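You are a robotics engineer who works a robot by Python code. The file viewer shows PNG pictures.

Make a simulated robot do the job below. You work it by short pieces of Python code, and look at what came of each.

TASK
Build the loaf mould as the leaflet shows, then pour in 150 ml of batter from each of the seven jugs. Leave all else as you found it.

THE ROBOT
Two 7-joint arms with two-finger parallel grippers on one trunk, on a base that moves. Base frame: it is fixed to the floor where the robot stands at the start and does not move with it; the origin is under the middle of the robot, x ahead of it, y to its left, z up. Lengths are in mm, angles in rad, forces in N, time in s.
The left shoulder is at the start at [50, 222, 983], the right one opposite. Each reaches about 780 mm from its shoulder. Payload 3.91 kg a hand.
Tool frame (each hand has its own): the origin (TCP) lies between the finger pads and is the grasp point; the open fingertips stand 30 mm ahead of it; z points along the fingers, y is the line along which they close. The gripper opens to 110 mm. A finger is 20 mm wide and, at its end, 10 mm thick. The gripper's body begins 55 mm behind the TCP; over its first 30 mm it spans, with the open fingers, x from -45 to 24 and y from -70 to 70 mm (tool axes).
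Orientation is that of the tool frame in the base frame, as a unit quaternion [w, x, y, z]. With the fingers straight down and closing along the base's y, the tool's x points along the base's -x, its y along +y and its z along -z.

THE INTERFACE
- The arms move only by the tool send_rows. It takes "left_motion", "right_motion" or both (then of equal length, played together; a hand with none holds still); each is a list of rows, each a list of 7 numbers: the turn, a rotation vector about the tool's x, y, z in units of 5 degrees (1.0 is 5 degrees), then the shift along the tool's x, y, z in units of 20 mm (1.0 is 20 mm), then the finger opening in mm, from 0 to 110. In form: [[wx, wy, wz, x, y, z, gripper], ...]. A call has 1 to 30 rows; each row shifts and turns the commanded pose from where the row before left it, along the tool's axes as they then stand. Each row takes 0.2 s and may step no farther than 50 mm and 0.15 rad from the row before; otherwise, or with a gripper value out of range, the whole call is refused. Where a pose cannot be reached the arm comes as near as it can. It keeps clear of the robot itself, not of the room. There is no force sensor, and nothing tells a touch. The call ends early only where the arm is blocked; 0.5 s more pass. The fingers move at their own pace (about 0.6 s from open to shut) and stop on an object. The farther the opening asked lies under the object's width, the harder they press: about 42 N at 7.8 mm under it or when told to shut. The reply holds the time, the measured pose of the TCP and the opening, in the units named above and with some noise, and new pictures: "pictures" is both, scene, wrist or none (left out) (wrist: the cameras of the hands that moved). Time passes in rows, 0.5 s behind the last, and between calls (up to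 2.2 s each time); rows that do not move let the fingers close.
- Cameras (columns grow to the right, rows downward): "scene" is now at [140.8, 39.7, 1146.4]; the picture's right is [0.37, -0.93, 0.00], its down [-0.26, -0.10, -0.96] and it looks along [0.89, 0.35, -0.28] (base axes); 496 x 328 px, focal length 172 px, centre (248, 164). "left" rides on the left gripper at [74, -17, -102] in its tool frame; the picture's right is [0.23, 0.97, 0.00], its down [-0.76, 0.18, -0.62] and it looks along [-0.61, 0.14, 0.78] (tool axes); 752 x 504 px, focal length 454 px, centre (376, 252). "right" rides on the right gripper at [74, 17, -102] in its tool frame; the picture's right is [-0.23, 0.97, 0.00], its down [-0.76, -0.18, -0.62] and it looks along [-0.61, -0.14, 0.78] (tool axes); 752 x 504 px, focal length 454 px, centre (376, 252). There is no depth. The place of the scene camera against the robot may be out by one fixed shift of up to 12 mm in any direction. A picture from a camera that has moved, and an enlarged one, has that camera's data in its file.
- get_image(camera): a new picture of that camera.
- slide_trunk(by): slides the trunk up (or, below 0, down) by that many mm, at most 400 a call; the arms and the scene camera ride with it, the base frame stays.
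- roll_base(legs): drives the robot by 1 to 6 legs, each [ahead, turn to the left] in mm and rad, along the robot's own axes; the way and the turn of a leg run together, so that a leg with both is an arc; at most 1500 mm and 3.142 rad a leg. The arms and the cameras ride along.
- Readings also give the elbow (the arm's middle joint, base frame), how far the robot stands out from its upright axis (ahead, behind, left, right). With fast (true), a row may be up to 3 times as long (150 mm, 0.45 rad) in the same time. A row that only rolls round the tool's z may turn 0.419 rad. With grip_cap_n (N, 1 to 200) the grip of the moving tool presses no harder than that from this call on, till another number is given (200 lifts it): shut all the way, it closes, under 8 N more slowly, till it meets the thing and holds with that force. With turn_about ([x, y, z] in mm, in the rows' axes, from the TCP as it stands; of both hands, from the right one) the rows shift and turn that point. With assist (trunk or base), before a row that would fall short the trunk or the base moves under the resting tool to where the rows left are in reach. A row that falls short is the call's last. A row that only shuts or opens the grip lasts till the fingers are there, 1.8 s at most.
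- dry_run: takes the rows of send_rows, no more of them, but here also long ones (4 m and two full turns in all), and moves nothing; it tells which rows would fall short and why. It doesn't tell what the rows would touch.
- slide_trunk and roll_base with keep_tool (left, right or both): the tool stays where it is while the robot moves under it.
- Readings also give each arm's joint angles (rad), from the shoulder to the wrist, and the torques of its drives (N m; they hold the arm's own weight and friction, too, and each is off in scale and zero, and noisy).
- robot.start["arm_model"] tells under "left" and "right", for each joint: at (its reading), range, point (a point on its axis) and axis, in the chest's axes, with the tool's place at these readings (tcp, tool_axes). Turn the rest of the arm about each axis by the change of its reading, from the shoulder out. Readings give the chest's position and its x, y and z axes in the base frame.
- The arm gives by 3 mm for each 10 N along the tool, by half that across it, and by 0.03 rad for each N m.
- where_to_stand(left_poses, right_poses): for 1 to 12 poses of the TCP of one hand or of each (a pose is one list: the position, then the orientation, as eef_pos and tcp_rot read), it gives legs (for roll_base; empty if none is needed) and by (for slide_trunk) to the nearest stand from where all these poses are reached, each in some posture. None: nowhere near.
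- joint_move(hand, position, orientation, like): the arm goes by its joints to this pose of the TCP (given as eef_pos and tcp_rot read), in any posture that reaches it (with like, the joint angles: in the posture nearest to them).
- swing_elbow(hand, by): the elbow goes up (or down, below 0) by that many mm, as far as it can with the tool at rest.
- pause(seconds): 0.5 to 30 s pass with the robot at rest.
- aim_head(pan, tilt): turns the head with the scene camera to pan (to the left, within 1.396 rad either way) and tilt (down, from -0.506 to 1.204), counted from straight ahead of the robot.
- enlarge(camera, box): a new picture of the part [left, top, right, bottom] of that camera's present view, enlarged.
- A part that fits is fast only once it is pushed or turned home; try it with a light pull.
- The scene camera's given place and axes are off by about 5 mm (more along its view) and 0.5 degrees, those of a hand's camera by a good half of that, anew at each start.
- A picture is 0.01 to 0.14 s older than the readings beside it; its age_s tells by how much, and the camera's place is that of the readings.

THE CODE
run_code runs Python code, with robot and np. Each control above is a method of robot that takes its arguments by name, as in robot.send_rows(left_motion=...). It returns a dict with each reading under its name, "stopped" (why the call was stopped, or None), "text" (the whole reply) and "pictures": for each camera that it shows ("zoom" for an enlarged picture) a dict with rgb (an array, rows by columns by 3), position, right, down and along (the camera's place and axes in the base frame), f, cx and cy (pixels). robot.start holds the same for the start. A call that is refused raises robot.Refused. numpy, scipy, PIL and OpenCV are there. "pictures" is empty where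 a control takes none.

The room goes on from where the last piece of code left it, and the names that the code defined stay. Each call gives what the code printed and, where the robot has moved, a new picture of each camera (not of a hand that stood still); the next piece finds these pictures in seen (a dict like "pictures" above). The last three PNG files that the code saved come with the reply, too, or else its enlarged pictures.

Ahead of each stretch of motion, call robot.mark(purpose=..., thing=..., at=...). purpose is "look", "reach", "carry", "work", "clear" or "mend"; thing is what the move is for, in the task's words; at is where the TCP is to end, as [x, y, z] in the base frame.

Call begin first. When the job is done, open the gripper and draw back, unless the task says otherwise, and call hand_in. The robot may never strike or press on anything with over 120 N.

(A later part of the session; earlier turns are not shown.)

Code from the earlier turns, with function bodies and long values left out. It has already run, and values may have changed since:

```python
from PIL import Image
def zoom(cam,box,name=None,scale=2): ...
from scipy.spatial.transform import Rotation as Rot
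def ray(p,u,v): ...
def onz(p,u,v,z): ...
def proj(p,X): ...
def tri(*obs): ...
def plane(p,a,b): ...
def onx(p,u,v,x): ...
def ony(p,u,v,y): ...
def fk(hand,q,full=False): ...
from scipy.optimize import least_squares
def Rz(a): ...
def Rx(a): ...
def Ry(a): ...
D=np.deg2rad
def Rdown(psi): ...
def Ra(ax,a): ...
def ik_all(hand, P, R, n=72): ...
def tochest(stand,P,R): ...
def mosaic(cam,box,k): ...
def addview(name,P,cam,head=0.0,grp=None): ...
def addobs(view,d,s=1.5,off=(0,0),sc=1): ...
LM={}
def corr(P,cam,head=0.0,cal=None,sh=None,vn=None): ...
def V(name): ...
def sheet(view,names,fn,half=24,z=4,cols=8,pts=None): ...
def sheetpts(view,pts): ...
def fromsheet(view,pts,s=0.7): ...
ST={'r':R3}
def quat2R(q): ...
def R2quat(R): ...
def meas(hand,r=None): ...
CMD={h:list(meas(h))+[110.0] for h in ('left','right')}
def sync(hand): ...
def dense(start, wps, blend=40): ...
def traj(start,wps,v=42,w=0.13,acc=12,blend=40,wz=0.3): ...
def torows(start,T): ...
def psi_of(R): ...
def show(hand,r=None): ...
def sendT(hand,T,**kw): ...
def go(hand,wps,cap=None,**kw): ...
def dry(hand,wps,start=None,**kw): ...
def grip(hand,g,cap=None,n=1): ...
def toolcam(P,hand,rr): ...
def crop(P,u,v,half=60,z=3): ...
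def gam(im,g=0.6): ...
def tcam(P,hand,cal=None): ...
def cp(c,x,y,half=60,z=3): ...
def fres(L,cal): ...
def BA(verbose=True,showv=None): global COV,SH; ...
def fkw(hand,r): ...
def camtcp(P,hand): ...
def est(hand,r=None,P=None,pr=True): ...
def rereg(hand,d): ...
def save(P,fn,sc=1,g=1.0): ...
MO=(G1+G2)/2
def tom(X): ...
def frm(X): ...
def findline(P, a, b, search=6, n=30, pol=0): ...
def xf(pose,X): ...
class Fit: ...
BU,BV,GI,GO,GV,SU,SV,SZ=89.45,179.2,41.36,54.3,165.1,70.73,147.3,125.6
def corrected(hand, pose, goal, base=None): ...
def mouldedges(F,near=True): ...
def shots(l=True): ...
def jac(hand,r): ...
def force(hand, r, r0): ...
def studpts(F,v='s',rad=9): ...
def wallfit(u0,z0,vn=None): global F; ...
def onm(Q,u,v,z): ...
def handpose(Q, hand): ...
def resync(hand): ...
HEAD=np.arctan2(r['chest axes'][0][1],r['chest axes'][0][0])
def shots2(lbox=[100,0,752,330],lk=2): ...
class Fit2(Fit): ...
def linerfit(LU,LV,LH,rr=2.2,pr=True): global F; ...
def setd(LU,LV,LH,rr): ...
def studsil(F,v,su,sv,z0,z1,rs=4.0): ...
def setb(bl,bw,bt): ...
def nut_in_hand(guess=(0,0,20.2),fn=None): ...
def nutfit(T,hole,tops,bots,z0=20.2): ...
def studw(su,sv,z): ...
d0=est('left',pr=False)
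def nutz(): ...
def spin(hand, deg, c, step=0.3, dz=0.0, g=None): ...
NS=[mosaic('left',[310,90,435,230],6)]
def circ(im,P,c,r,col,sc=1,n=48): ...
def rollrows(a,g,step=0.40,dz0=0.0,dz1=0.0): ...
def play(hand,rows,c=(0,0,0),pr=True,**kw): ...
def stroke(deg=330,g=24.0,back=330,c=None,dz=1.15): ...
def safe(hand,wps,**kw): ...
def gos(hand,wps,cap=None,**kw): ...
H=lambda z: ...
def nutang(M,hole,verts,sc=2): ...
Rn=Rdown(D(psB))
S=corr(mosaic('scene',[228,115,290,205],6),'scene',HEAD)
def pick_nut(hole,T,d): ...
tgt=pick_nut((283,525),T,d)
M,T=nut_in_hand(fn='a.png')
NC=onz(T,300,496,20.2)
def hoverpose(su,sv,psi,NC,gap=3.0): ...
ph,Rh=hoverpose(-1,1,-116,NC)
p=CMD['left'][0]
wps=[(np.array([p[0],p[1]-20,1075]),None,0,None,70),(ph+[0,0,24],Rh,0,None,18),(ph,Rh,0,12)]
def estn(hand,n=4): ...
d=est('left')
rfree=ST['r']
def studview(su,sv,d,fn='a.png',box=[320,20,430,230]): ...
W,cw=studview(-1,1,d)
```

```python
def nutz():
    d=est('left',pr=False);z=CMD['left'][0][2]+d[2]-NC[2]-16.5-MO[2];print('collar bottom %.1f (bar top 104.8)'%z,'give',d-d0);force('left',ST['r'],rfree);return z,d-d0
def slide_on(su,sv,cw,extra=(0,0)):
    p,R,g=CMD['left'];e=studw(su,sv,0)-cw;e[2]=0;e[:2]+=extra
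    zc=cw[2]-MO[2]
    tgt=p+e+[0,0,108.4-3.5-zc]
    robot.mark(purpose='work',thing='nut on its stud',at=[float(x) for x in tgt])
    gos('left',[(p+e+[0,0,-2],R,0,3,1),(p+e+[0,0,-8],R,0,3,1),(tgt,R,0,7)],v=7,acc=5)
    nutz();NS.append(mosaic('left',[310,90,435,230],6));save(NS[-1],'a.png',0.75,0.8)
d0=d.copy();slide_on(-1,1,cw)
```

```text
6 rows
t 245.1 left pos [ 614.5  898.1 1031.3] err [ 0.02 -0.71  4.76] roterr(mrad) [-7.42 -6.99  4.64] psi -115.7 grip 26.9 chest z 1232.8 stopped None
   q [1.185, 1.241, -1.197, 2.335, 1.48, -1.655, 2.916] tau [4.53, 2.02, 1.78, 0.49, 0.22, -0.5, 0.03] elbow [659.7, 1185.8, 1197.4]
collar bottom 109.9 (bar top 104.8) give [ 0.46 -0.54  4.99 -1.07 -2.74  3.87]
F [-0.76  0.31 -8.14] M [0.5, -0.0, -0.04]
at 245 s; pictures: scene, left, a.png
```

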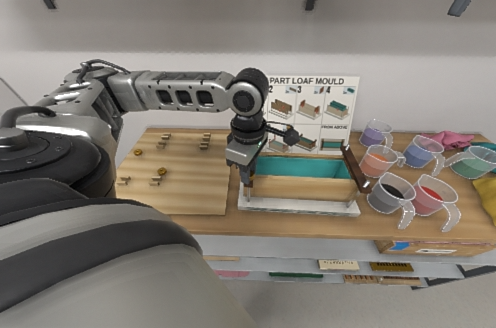

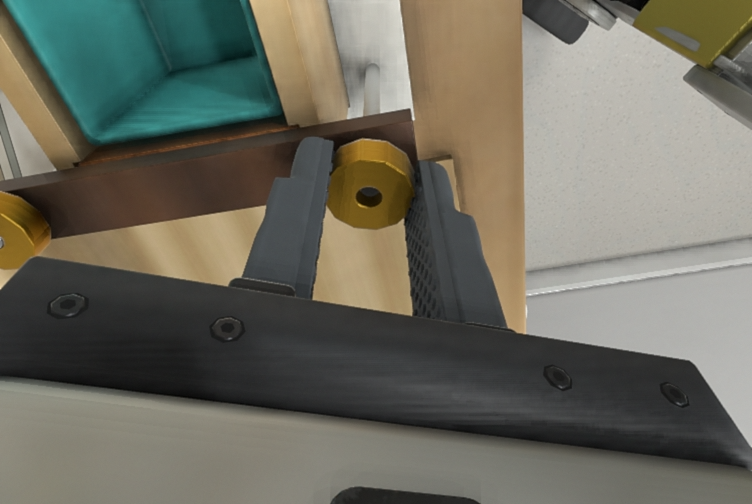

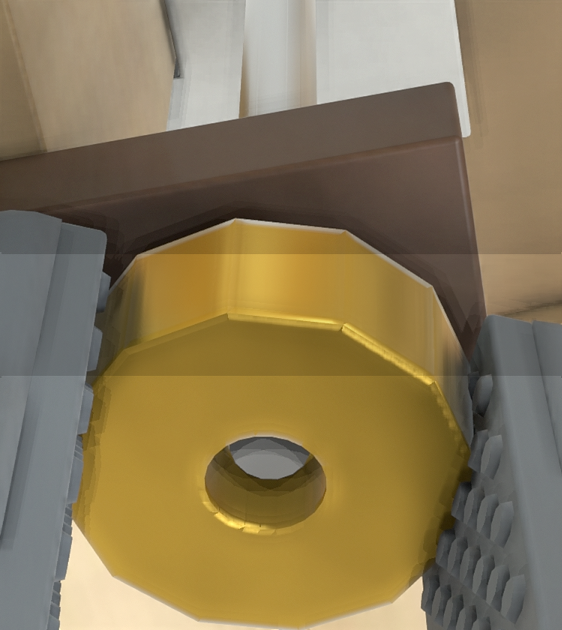

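```python
M=NS[-1];T=tcam(M,'left');k=1/0.75
tops=np.array([(120,355),(228,316),(342,326),(433,383),(470,455)])*k;bots=np.array([(134,256),(236,220),(346,231),(433,288)])*k
far=np.array([(112,575),(200,621),(308,629),(398,598)])*k
def nutpts(x,ks,dz,r=14.7):
    Rr=Rot.from_rotvec([x[4],x[5],0]).as_matrix();a=x[3]+np.array(ks)*np.pi/6
    return np.stack([r*np.cos(a),r*np.sin(a),np.full(len(a),dz)],1)@Rr.T+x[:3]
def res(x): return np.concatenate([proj(T,x[:3])-np.array([265,482])*k,(proj(T,nutpts(x,[-1,0,1,2],0.2))-tops[:4]).ravel(),(proj(T,nutpts(x,[-1,0,1,2],11.3))-bots).ravel()])
f=least_squares(res,[0,0,20,-0.4,0,0]);print(f.x[:3],np.rad2deg(f.x[3:]),np.sqrt((f.fun**2).mean()))
x=f.x;ax=Rot.from_rotvec([x[4],x[5],0]).as_matrix()[:,2]
for t in (0,5.6,11.3,16.5): print(t,x[:3]+ax*t)
p,R,g=CMD['left'];dd=est('left');p=p+dd[:3];R=Rot.from_rotvec(dd[3:]/1000).as_matrix()@R
print('stud top in tool',R.T@(studw(-1,1,SZ)-p))
S=corr(mosaic('scene',[228,150,290,205],6),'scene',HEAD);save(S,'b.png',2.5,0.7);save(M,'a.png',1.5,0.6)
```

```text
[-0.27 -0.29 16.24] [-22.39  -0.05   9.3 ] 2.8261796140917568
0 [-0.27 -0.29 16.24]
5.6 [ 0.63 -0.29 21.76]
11.3 [ 1.55 -0.28 27.39]
16.5 [ 2.39 -0.28 32.52]
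reading/fk/cam minus cmd
[[ 0.02 -0.71  4.76 -7.42 -6.99  4.64]
 [ 0.5  -2.06  4.57 -6.51 -6.43  2.63]
 [ 1.5   0.31  6.92 -4.52 -5.38  1.82]]
stud top in tool [ 0.56  0.45 20.99]
at 245 s; pictures: b.png, a.png
```

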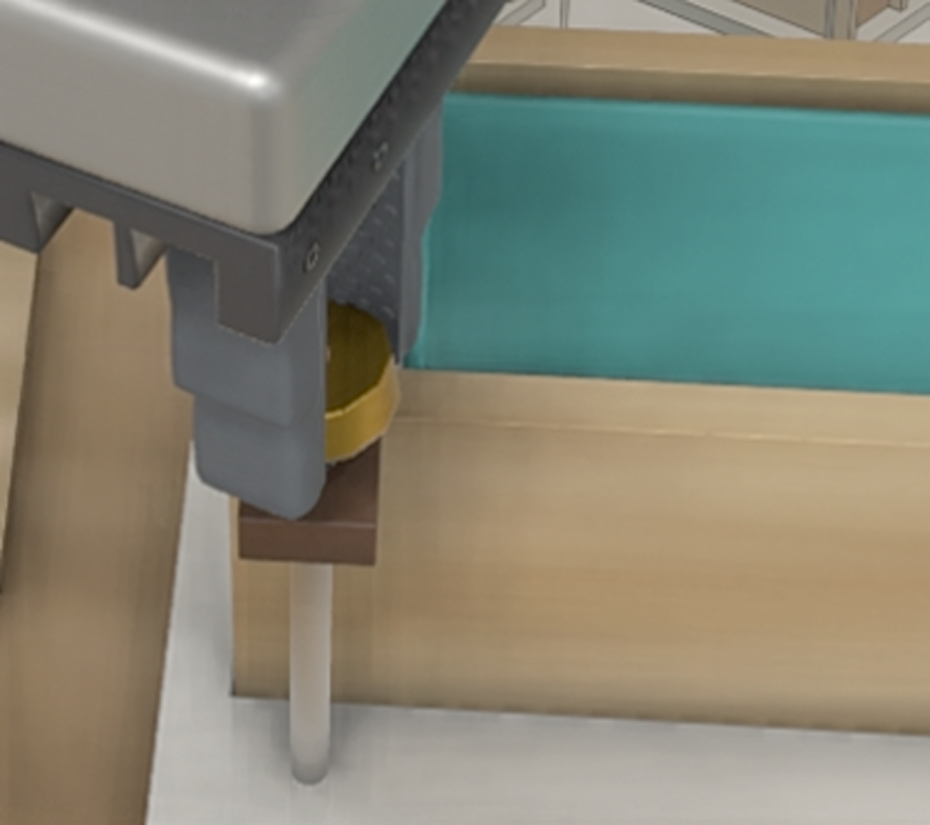

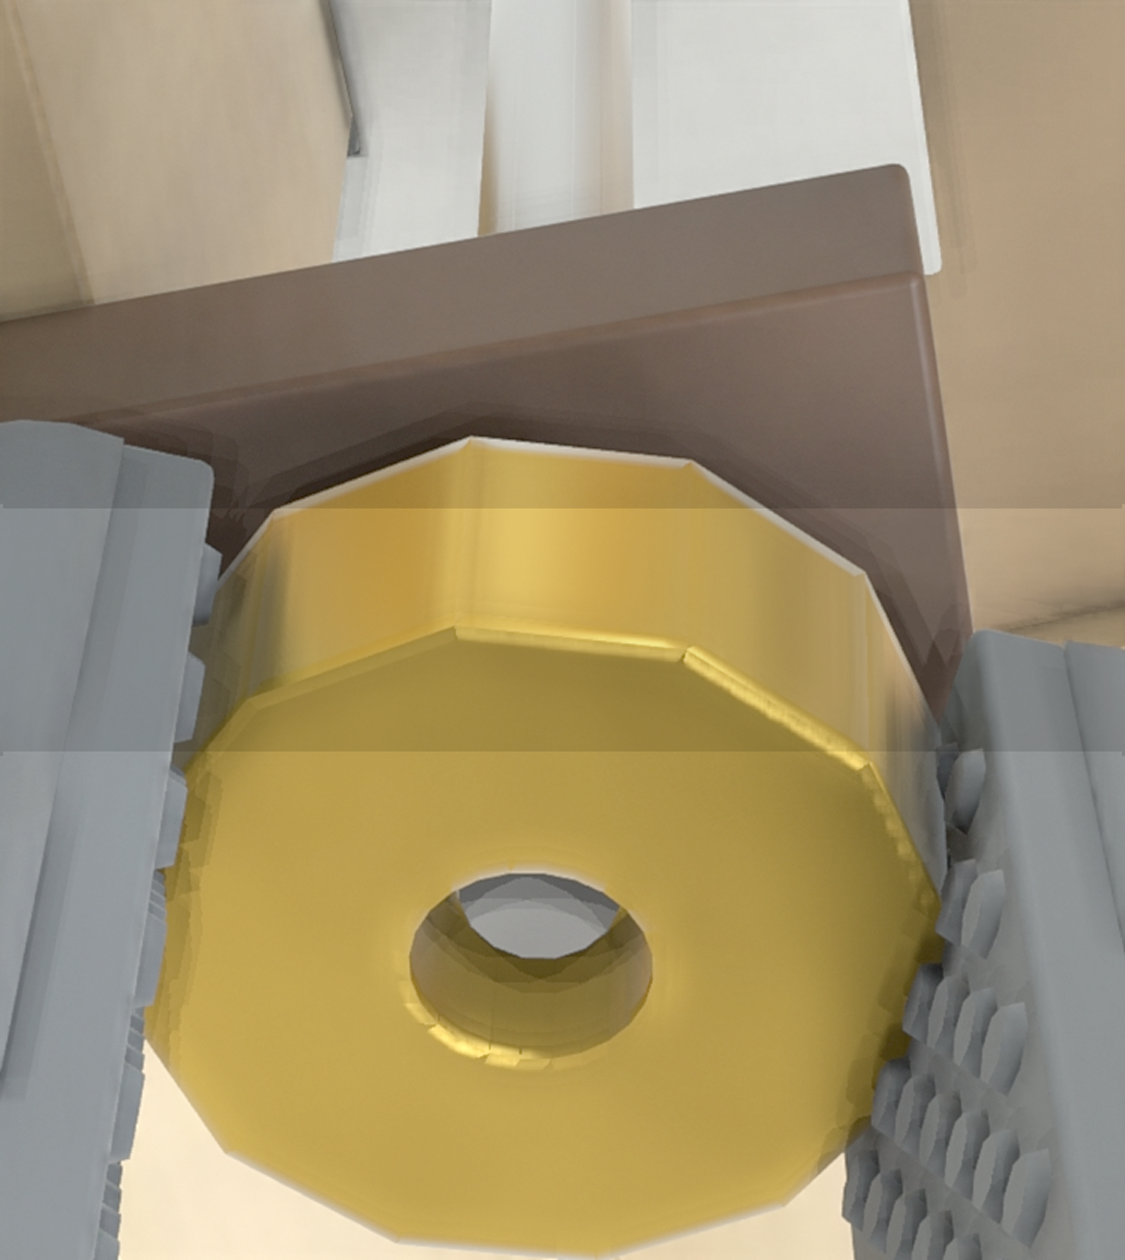

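```python
p,R,g=CMD['left'];print(p)
robot.mark(purpose='mend',thing='second nut',at=[614.8,898.5,1030.5])
play('left',[[0,0,0,0,0,-4/20,0],[0,0,0,0,0,0,38]],NC);nutz()
NS.append(mosaic('left',[310,90,435,230],6));save(NS[-1],'a.png',0.75,0.8)
```

```text
[ 614.48  898.81 1026.54]
t 245.9 left pos [ 615.4  900.  1031.1] err [0.92 1.19 0.56] roterr(mrad) [-4.45 -0.42  1.88] psi -115.9 grip 38.0 chest z 1232.4 stopped None
   q [1.183, 1.246, -1.197, 2.337, 1.485, -1.655, 2.913] tau [7.71, 1.42, 4.13, 0.67, 0.03, -0.07, 0.03] elbow [661.3, 1185.8, 1198.5]
collar bottom 109.3 (bar top 104.8) give [0.72 1.16 0.39 1.29 2.54 2.79]
F [-0.86 -2.76  1.12] M [0.64, -0.1, -0.04]
at 246 s; pictures: scene, left, a.png
```

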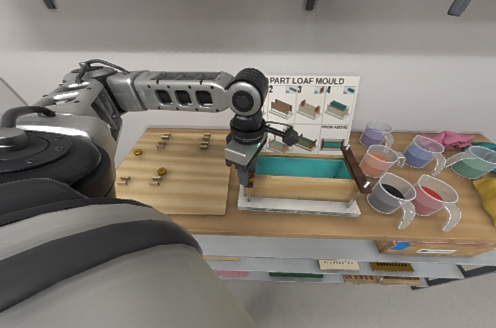

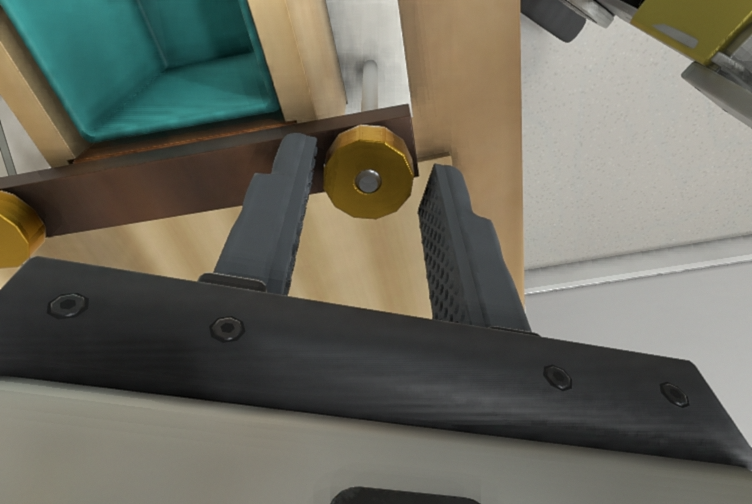

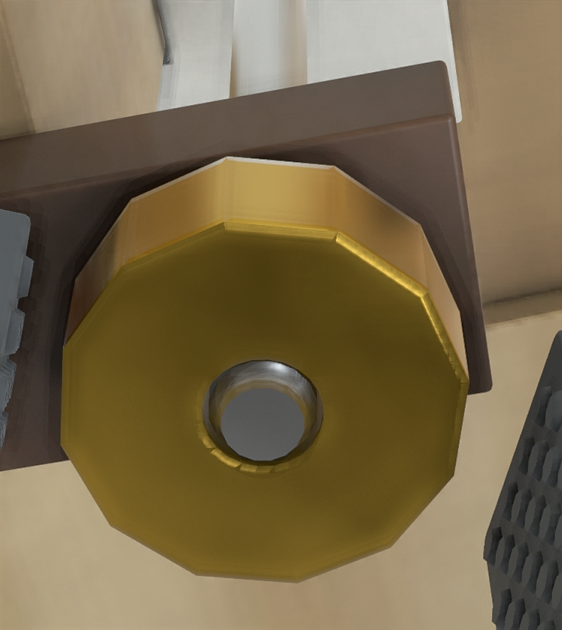

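```python
M=NS[-1];T=tcam(M,'left');k=1/0.75
dd=estn('left');z0=CMD['left'][0][2]+dd[2]-(MO[2]+124.9);print('z0',z0)
x=nutfit(T,np.array([263,413])*k,np.array([(123,266),(224,223),(337,233),(427,293),(468,381),(62,346),(61,441),(110,525),(198,575),(299,581)])*k,np.array([(131,199),(228,157),(335,167),(421,224)])*k,z0)
print(psi_of(CMD['left'][1]))
```

```text
z0 21.082364548537385
nut top centre [ 2.86 -1.18 20.85] vertex deg 7.3 rms 1.2
-116.00000000000001
at 246 s; pictures: none, as the robot has not moved
```

```python
robot.mark(purpose='work',thing='second nut on near-left stud',at=[614.6,897.6,1029.5])
NC=np.array([0.5,-0.1,20.5]);NT=[0.5,-0.1,0]
play('left',[[0,0,0,2.3/20,-1.1/20,0.3/20,34],[0,0,0,0,0,0,22],[0,0,0,0,0,2.5/20,22]],NT,pr=False)
play('left',rollrows(D(330),22,dz0=0.0,dz1=-1.3),NT);nutz()
NS.append(mosaic('left',[310,90,435,230],6));save(NS[-1],'a.png',0.75,0.8)
```

```text
t 250.6 left pos [ 614.9  899.1 1029.3] err [0.7  2.84 0.26] roterr(mrad) [ 5.75 -2.63  3.7 ] psi -85.8 grip 26.9 chest z 1233.9 stopped None
   q [1.251, 1.239, -1.278, 2.328, 1.491, -1.639, -2.834] tau [8.02, 0.7, 5.61, 0.02, -0.67, 1.14, 0.0] elbow [660.5, 1180.2, 1201.5]
collar bottom 107.7 (bar top 104.8) give [-0.39  2.62  0.59 10.61  2.73  6.61]
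F [ 1.36 -6.1  -0.3 ] M [-0.08, -0.08, -0.07]
at 251 s; pictures: scene, left, a.png
```

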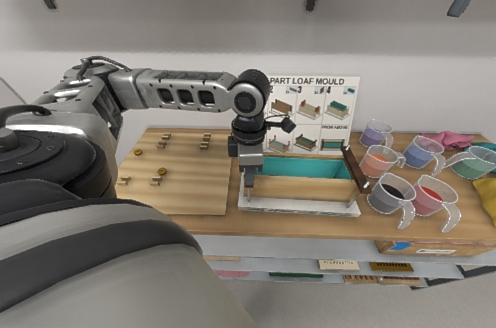

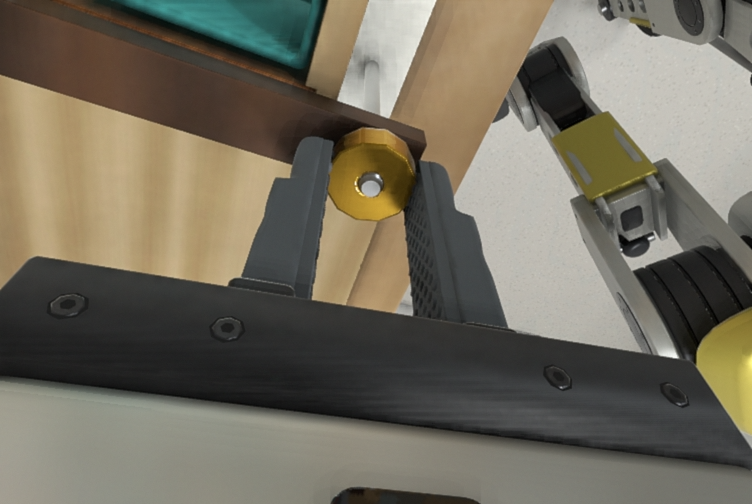

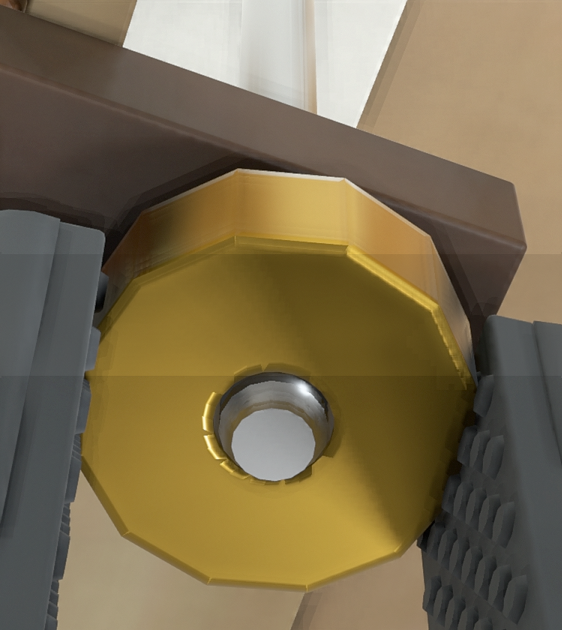

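```python
def stroke(deg=330,g=24.0,back=330,dz=1.15,sh=(0,0,0),box=None):
    play('left',[[0,0,0,0,0,0,38]]+([[0,0,0,sh[0]/20,sh[1]/20,sh[2]/20,38]] if any(sh) else [])+rollrows(-D(back),38)+[[0,0,0,0,0,0,g]],NT,pr=False)
    k=dz*deg/330
    play('left',rollrows(D(deg),g,dz0=k*0.6,dz1=k*0.4),NT);nutz()
    NS.append(mosaic('left',[310,90,435,230],6))
    save(NS[-1],'a.png',0.75,0.8)
    S=mosaic('scene',box or [228,125,310,205],6);save(S,'b.png',1,0.7)
robot.mark(purpose='work',thing='second nut on near-left stud',at=[614.6,897.6,1028])
stroke()
```

```text
t 258.9 left pos [ 615.2  898.9 1028. ] err [1.   2.64 0.11] roterr(mrad) [ 5.75 -2.63  0.88] psi -85.9 grip 27.2 chest z 1232.7 stopped None
   q [1.257, 1.237, -1.292, 2.327, 1.487, -1.634, -2.84] tau [8.54, 0.94, 5.76, -0.28, -0.78, 0.84, -0.02] elbow [659.7, 1181.5, 1203.9]
collar bottom 105.6 (bar top 104.8) give [ 0.43  2.66 -0.38 11.56  2.84  1.63]
F [ 2.52 -6.26  1.2 ] M [0.22, -0.04, -0.09]
at 259 s; pictures: scene, a.png, b.png
```

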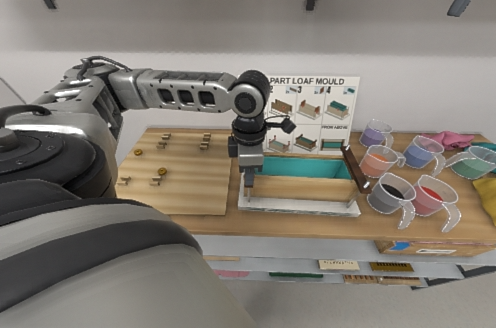

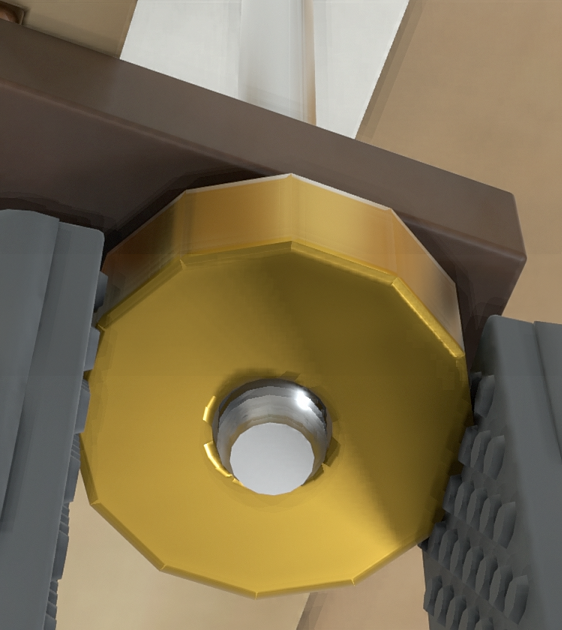

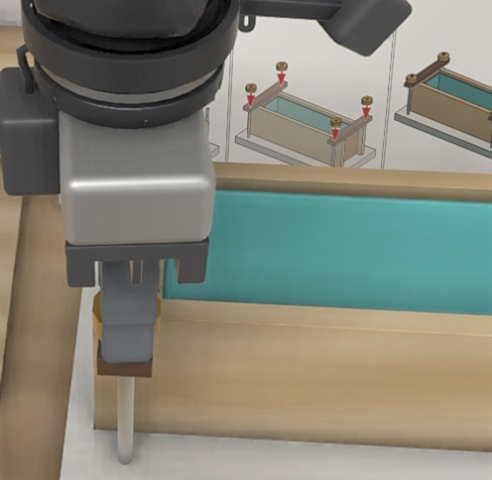

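```python
robot.mark(purpose='work',thing='second nut on near-left stud',at=[614.6,897.6,1027])
stroke()
```

```text
t 267.1 left pos [ 614.9  898.3 1026.6] err [ 0.7   2.04 -0.14] roterr(mrad) [8.48 0.3  0.88] psi -85.9 grip 27.4 chest z 1232.7 stopped None
   q [1.236, 1.234, -1.269, 2.327, 1.482, -1.644, -2.838] tau [7.96, 0.25, 5.18, 0.3, -0.29, 0.86, -0.03] elbow [663.2, 1182.1, 1200.2]
collar bottom 104.3 (bar top 104.8) give [ 0.48  2.15 -0.45 13.6   2.61  1.57]
F [ 0.17 -7.37  0.54] M [0.52, -0.0, -0.1]
at 267 s; pictures: scene, a.png, b.png
```

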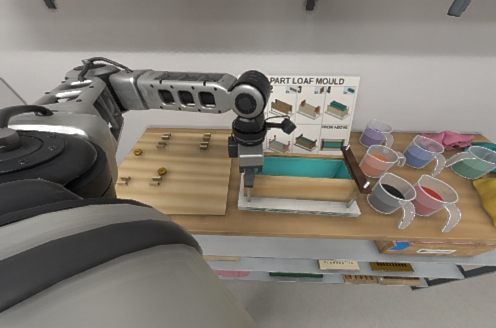

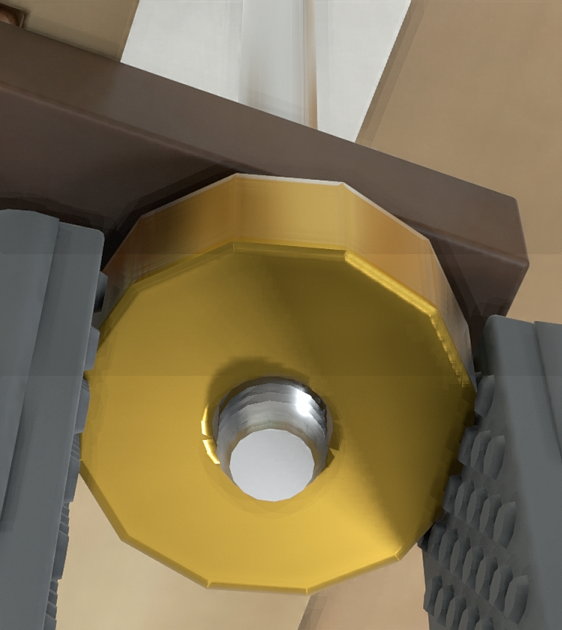

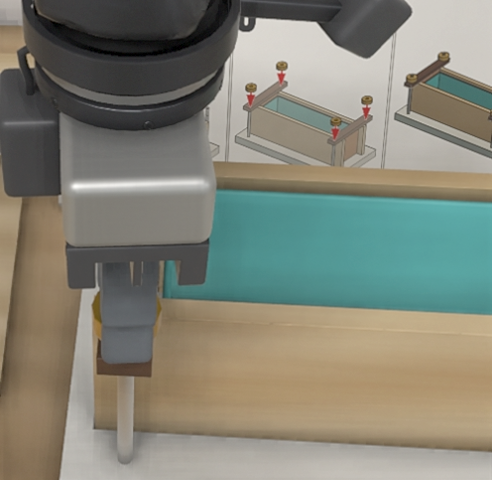

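```python
def snug(steps,lim=0.38,g=0):
    tot=0
    for s in steps:
        n=max(2,int(np.ceil(D(s)/0.3)));r=play('left',[[0,0,s/5/n,0,0,0,g]]*n,NT,pr=False);tot+=s
        t=r['left_joint torques'][6];print(tot,'tau7',t,'grip',r['left_gripper_width'],'q7',r['left_joint angles'][6])
        if t<-lim: break
    return tot
robot.mark(purpose='work',thing='second nut on near-left stud',at=[614.6,897.6,1026.5])
play('left',[[0,0,0,0,0,0,38]]+rollrows(-D(240),38)+[[0,0,0,0,0,0,0]],NT,pr=False)
snug([40,40,40,40],lim=0.2);nutz()
NS.append(mosaic('left',[310,90,435,230],6));save(NS[-1],'a.png',0.75,0.8)
S=mosaic('scene',[228,125,392,222],6);save(S,'b.png',1,0.7)
```

```text
40 tau7 -0.01 grip 28.5 q7 0.649
80 tau7 -0.05 grip 28.5 q7 -0.054
120 tau7 -0.14 grip 27.2 q7 -0.74
160 tau7 -0.63 grip 27.7 q7 -1.424
collar bottom 105.5 (bar top 104.8) give [ 0.8   1.81  0.69  8.4   5.48 21.07]
F [ 1.45 -4.54  2.55] M [0.07, -0.14, -0.7]
at 275 s; pictures: scene, left, a.png, b.png
```

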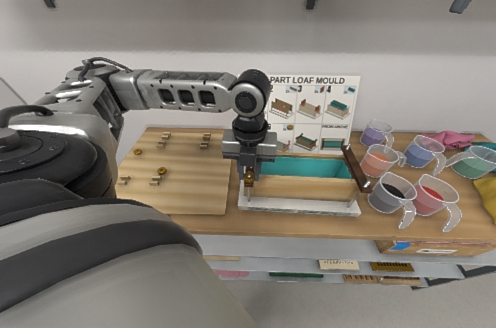

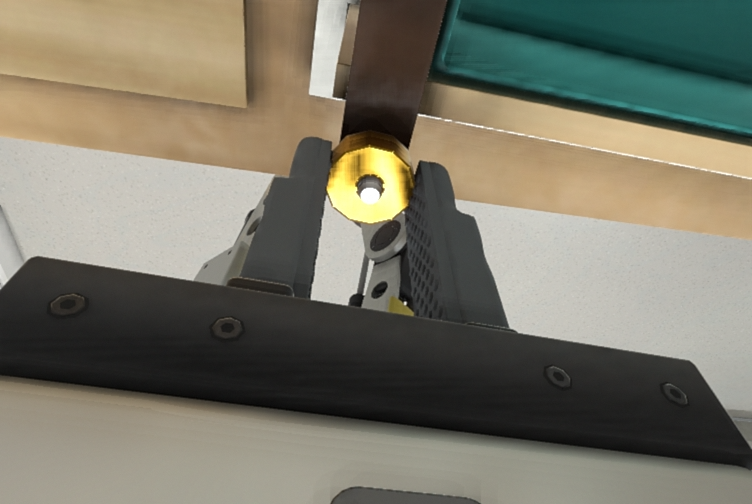

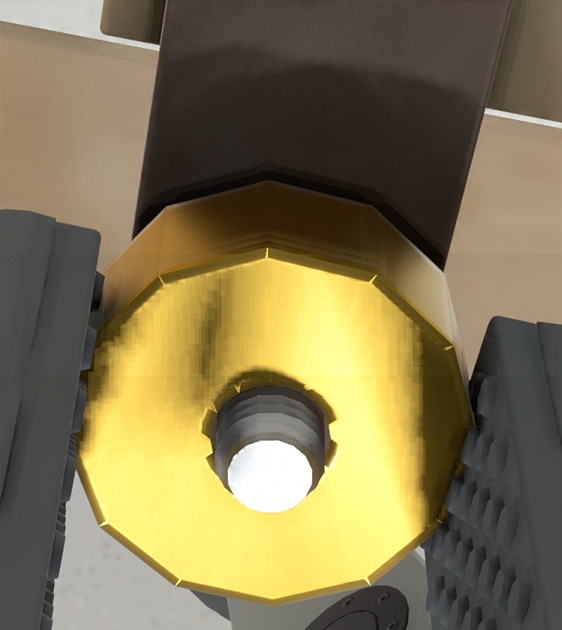

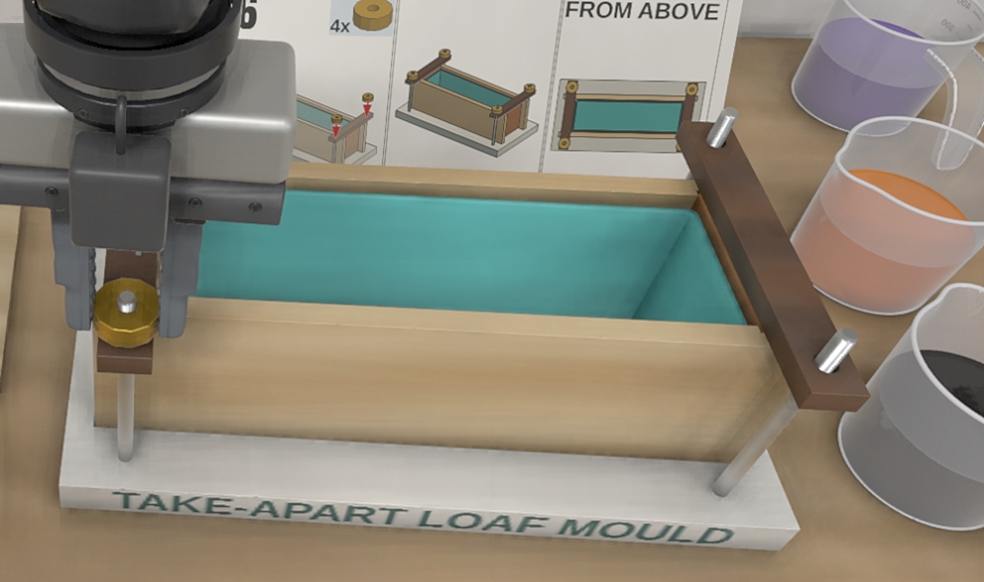

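```python
p,R,g=CMD['left'];print(psi_of(R))
robot.mark(purpose='reach',thing='first nut',at=[757,891,1026.5])
grip('left',42)
R1=Rdown(D(154));t1=studw(1,1,120.4+20.5)-R1@np.array([0.5,-0.1,0])
Rm=Rdown(D(74))
wps=[(p+[0,0,30],None,42,None,14),((p+t1)/2+[0,0,36],Rm,42),(t1+[0,0,30],R1,42,None,14),(t1,R1,42,10)]
gos('left',wps,w=0.14)
d=est('left');d0=d.copy();rfree=ST['r']
NS.append(mosaic('left',[310,90,435,230],6));save(NS[-1],'a.png',0.75,0.8)
```

```text
-5.999999999999948
t 275.6 left pos [ 616.5  895.  1027.8] err [ 2.68 -0.72  1.06] roterr(mrad) [-5.89  2.31  0.71] psi -6.0 grip 42.8 chest z 1232.4 stopped None
   q [1.236, 1.234, -1.257, 2.323, 1.491, -1.637, -1.447] tau [7.32, 1.97, 4.34, 0.82, -0.02, 0.0, -0.01] elbow [665.2, 1181.6, 1200.5]
27 rows
t 281.4 left pos [ 758.2  890.7 1027.2] err [1.77 0.06 0.93] roterr(mrad) [-3.45  2.85  4.08] psi 154.2 grip 42.8 chest z 1232.3 stopped None
   q [1.262, 1.178, -1.232, 1.792, 1.473, -1.644, 0.871] tau [9.55, 1.59, 5.36, 0.69, 0.0, -0.04, 0.02] elbow [666.7, 1165.8, 1198.4]
reading/fk/cam minus cmd
[[ 1.77  0.06  0.93 -3.45  2.85  4.08]
 [ 2.07 -0.    2.39 -3.98  3.92  4.6 ]
 [ 1.31  1.09  1.49 -2.65  3.79  3.5 ]]
at 281 s; pictures: scene, left, a.png
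```

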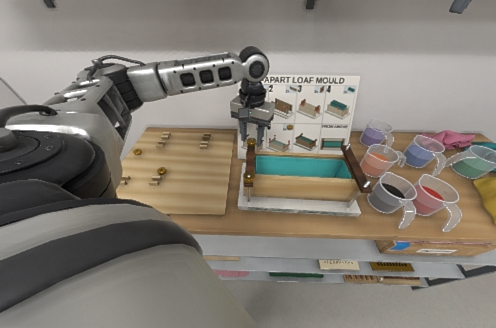

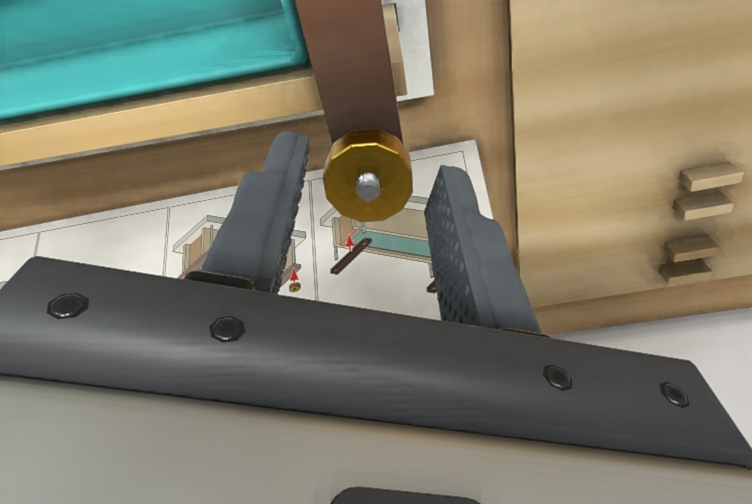

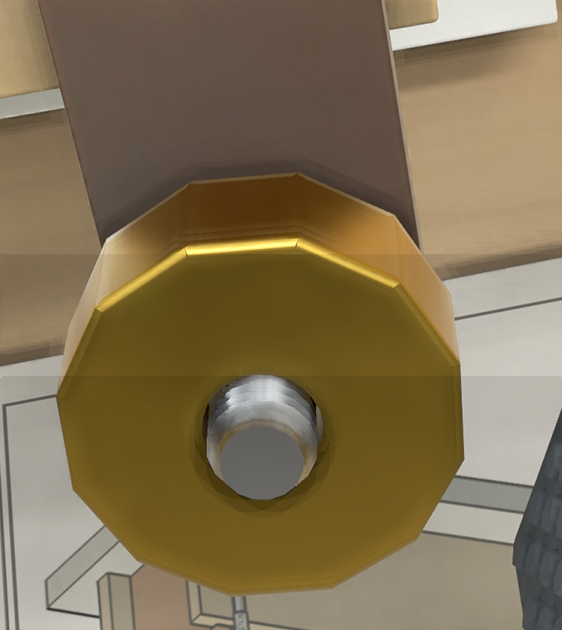

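```python
robot.mark(purpose='work',thing='first nut on far-left stud',at=[757,891,1026])
play('left',[[0,0,0,0.6/20,-0.5/20,1.0/20,34],[0,0,0,0,0,0,0]],NT,pr=False)
snug([30,30,30,25,20,20,20],lim=0.42);nutz()
NS.append(mosaic('left',[310,90,435,230],6));save(NS[-1],'a.png',0.75,0.8)
S=mosaic('scene',[228,125,392,222],6);save(S,'b.png',1,0.7)
```

```text
30 tau7 -0.15 grip 28.2 q7 0.349
60 tau7 -0.2 grip 28.2 q7 -0.168
90 tau7 -0.26 grip 28.2 q7 -0.693
115 tau7 -0.31 grip 28.2 q7 -1.117
135 tau7 -0.35 grip 28.2 q7 -1.468
155 tau7 -0.47 grip 28.4 q7 -1.812
collar bottom 105.1 (bar top 104.8) give [ 0.66  0.12  0.6   4.57 -3.47 13.34]
F [-1.74 -0.46 -2.5 ] M [0.46, -0.08, -0.49]
at 287 s; pictures: scene, left, a.png, b.png
```

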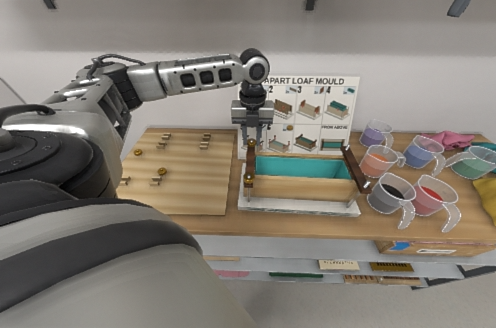

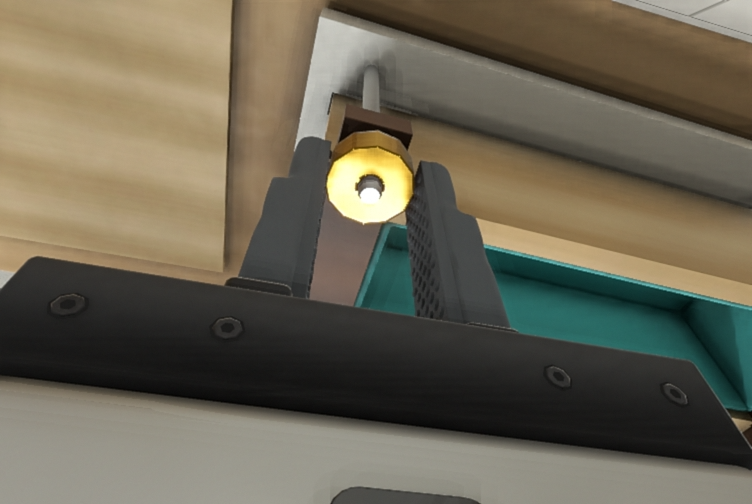

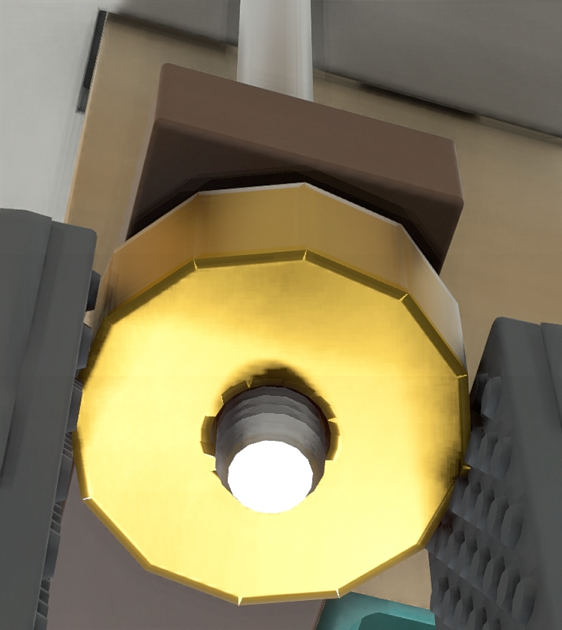

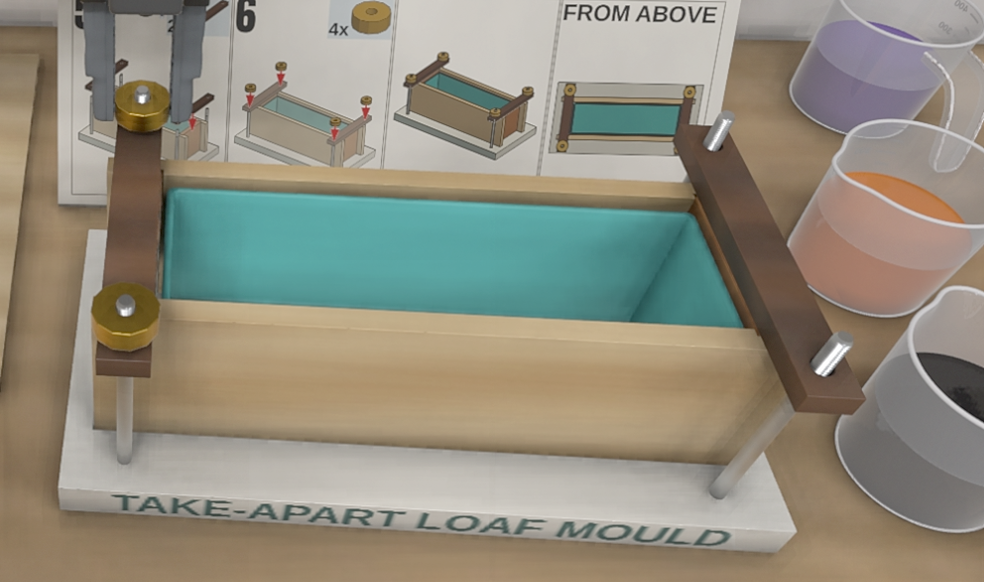

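```python
snug([15],lim=0.55)
S=corr(mosaic('scene',[130,140,190,190],6),'scene',HEAD);save(S,'b.png',2,0.8)
print(proj(S,LM['nutC'])*2,proj(S,LM['nutA'])*2)
# reach check for the next picks
for nm,ps in (('nutC',-60),('nutC',-120),('nutC',0)):
    p=CMD['left'][0];n=LM[nm];Rn=Rdown(D(ps))
    print(nm,ps,safe('left',[(p+[0,0,35],None,44,None,15),(np.array([n[0],n[1],1040]),Rn,44,None,60),(np.array([n[0],n[1],904]),Rn,44)]))
ch=(212,917,-0.731,1233)
for su,sv in ((1,-1),(-1,-1)):
    print(su,sv,studw(su,sv,141))
```

```text
15 tau7 -0.41 grip 28.8 q7 -2.07
[382.08 365.46] [ 91.83 137.25]
15 rows: left hand would fall short: row 8, 9, 10, 11 (row 8: joint 7 at its end (1 is at the shoulder); short by 29.0 mm and 0.07 rad; another posture of the arm reaches the last pose; with assist the robot looks for a place from which the rows are in reach)
nutC -60 False
21 rows: left hand would fall short: row 8, 9, 10, 11, 12, 13, 14, 15, 16, 17 (row 8: joint 7 at its end (1 is at the shoulder); short by 8.0 mm and 0.035 rad; another posture of the arm reaches the last pose; with assist the robot looks for a place from which the rows are in reach)
nutC -120 False
nutC 0 True
1 -1 [ 741.8   596.51 1026.37]
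-1 -1 [ 600.5   603.3  1026.37]
at 288 s; pictures: scene, left, b.png
```

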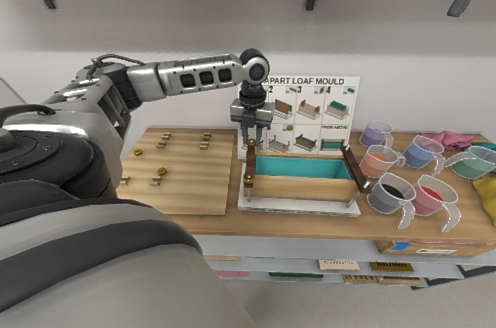

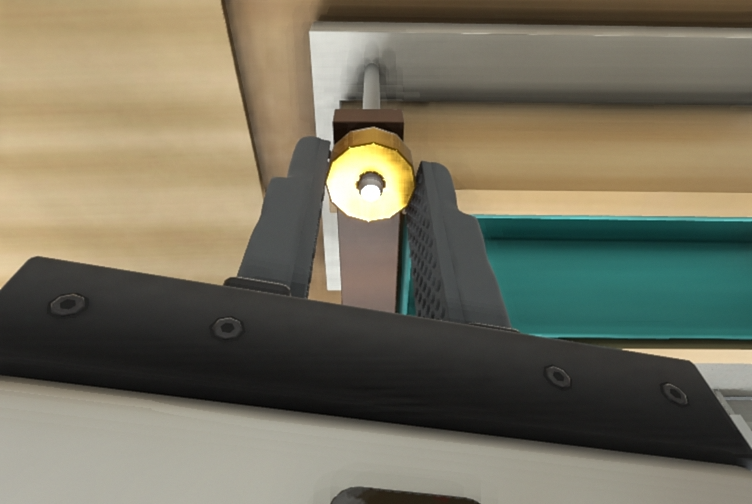

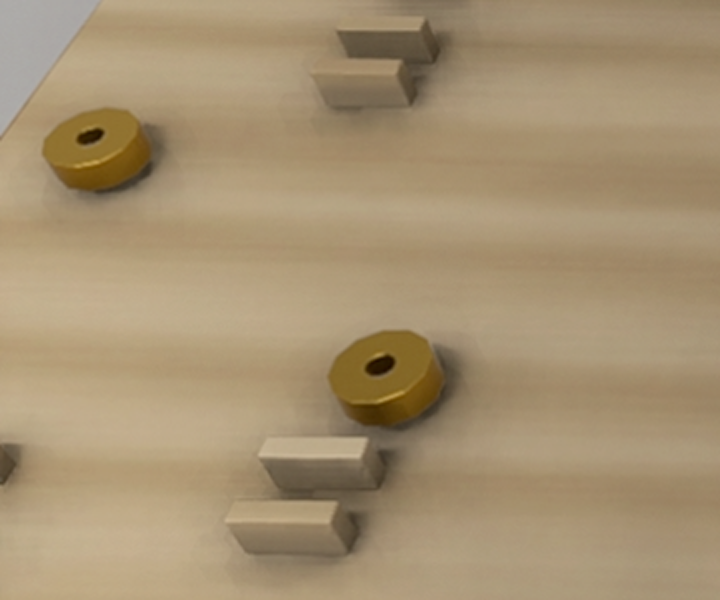

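```python
for uv in ((262,457),(266,437),(368,437),(364,458)): print(onz(S,uv[0]/2,uv[1]/2,888),end=' ')
print()
def chain(hand,poses,start=None):
    T=[(p,R,44) for p,R in poses]
    r=robot.dry_run(**{hand+'_motion':torows(start or CMD[hand],T)});return r['text']
p=CMD['left'][0];n=LM['nutC'];v3=lambda a,z:np.array([a[0],a[1],z])
for ps in (225,240,255,270):
    s=studw(1,-1,0)
    poses=[(p+[0,0,35],Rdown(D(-10))),(v3((p+n)/2,1050),Rdown(D(85))),(v3(n,1000),Rdown(D(180))),(v3(n,904),Rdown(D(180))),(v3(n,1070),Rdown(D(180))),(v3((n+s)/2,1075),Rdown(D(210))),(v3(s,1070),Rdown(D(ps))),(v3(s,1027),Rdown(D(ps))),(v3(s,1027),Rdown(D(ps-110))),(v3(s,1027),Rdown(D(ps-220))),(v3(s,1027),Rdown(D(ps-330)))]
    print(ps,chain('left',poses))
```

```text
[ 697.5  1229.27  888.  ] [ 704.79 1231.09  888.  ] [ 705.38 1201.94  888.  ] [ 697.71 1200.24  888.  ] 
225 left hand would fall short: row 11 (row 11: joint 7 at its end (1 is at the shoulder); short by 2.0 mm and 0.75 rad; another posture of the arm reaches the last pose; with assist the robot looks for a place from which the rows are in reach)
240 left hand would fall short: row 11 (row 11: joint 7 at its end (1 is at the shoulder); short by 2.0 mm and 0.471 rad; another posture of the arm reaches the last pose; with assist the robot looks for a place from which the rows are in reach)
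255 left hand would fall short: row 11 (row 11: joint 7 at its end (1 is at the shoulder); short by 1.0 mm and 0.209 rad; another posture of the arm reaches the last pose; with assist the robot looks for a place from which the rows are in reach)
270 every row is in reach
at 288 s; pictures: scene
```

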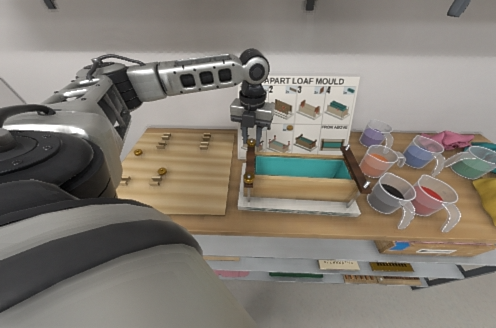

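```python
robot.mark(purpose='clear',thing='first nut',at=[757,891,1060])
grip('left',44)
p=CMD['left'][0];n=LM['nutC'];Rn=Rdown(D(180))
robot.mark(purpose='reach',thing='third nut',at=[735.7,1210.3,904.5])
wps=[(p+[0,0,32],None,44,None,14),(v3(p*0.45+n*0.55,1055),Rdown(D(80)),44),(v3(n,985),Rdown(D(172)),44,None,30),(v3(n,935),Rn,44)]
gos('left',wps,w=0.14)
d=est('left')
M=mosaic('left',[320,85,440,205],6);T=tcam(M,'left');save(M,'a.png',1,0.8)
```

```text
t 288.1 left pos [ 754.4  891.2 1024.2] err [-0.27  0.58 -1.07] roterr(mrad) [-0.28 -1.98  6.49] psi -15.6 grip 43.6 chest z 1234.0 stopped None
   q [1.276, 1.182, -1.267, 1.806, 1.468, -1.627, -2.08] tau [10.06, 2.21, 5.46, 0.76, 0.01, -0.06, -0.02] elbow [665.8, 1166.4, 1199.7]
29 rows
t 294.4 left pos [ 737.  1209.8  933.9] err [ 1.3 -0.5 -1.1] roterr(mrad) [0. 0. 4.] psi -179.8 grip 43.6 chest z 1232.1 stopped None
   q [1.201, 1.981, -1.728, 1.817, 1.6, -1.054, 0.55] tau [0.64, 4.21, 4.51, 0.01, -0.01, -0.07, -0.01] elbow [509.7, 1323.5, 1264.6]
reading/fk/cam minus cmd
[[ 1.3  -0.5  -1.1   0.    0.    4.  ]
 [ 0.18 -1.26 -1.2  -0.71  0.63  4.24]
 [ 1.07 -1.34  0.03  0.64 -0.22  2.62]]
at 294 s; pictures: scene, left, a.png
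```

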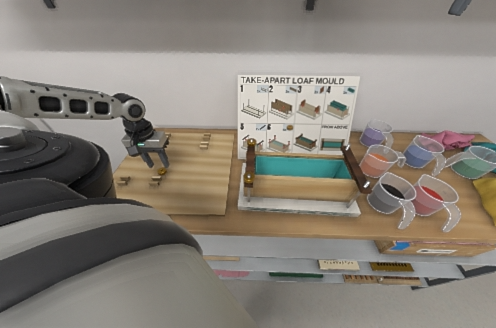

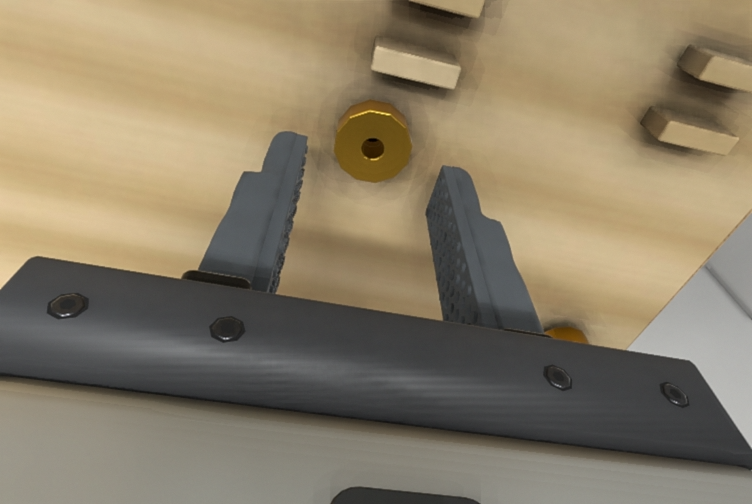

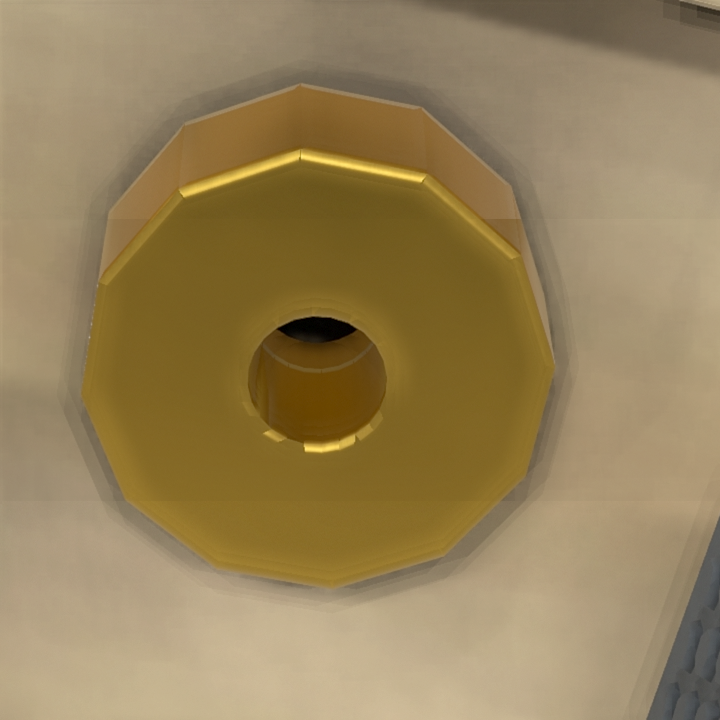

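```python
tgt=pick_nut((317,380),T,d)
robot.mark(purpose='reach',thing='third nut',at=[float(x) for x in tgt])
gos('left',[(tgt,Rn,40)],v=12,acc=8)
grip('left',0)
d=est('left');M,T=nut_in_hand(fn='a.png')
```

```text
nut in tool [ 0.98  0.73 49.94]
nut world [ 735.57 1210.    884.3 ]
4 rows
t 295.4 left pos [ 735.8 1210.1  904.8] err [0.23 0.1  0.3 ] roterr(mrad) [0. 2. 4.] psi -179.8 grip 39.6 chest z 1232.2 stopped None
   q [1.18, 1.929, -1.805, 1.775, 1.593, -0.958, 0.557] tau [0.71, 4.21, 4.35, -0.27, -0.04, -0.02, 0.08] elbow [525.3, 1317.2, 1261.2]
t 296.0 left pos [ 735.8 1210.2  905. ] err [0.23 0.2  0.5 ] roterr(mrad) [ 0. -0.  4.] psi -179.8 grip 29.0 chest z 1232.2 stopped None
   q [1.18, 1.929, -1.805, 1.775, 1.592, -0.958, 0.557] tau [0.96, 3.87, 4.37, -0.21, 0.05, -0.08, 0.01] elbow [525.3, 1317.2, 1261.2]
reading/fk/cam minus cmd
[[ 0.23  0.2   0.5   0.   -0.    4.  ]
 [-0.37  0.49  0.49  0.88  2.19  4.91]
 [-0.43 -0.95  2.21 -1.24  0.99  3.76]]
at 296 s; pictures: scene, left, a.png
```

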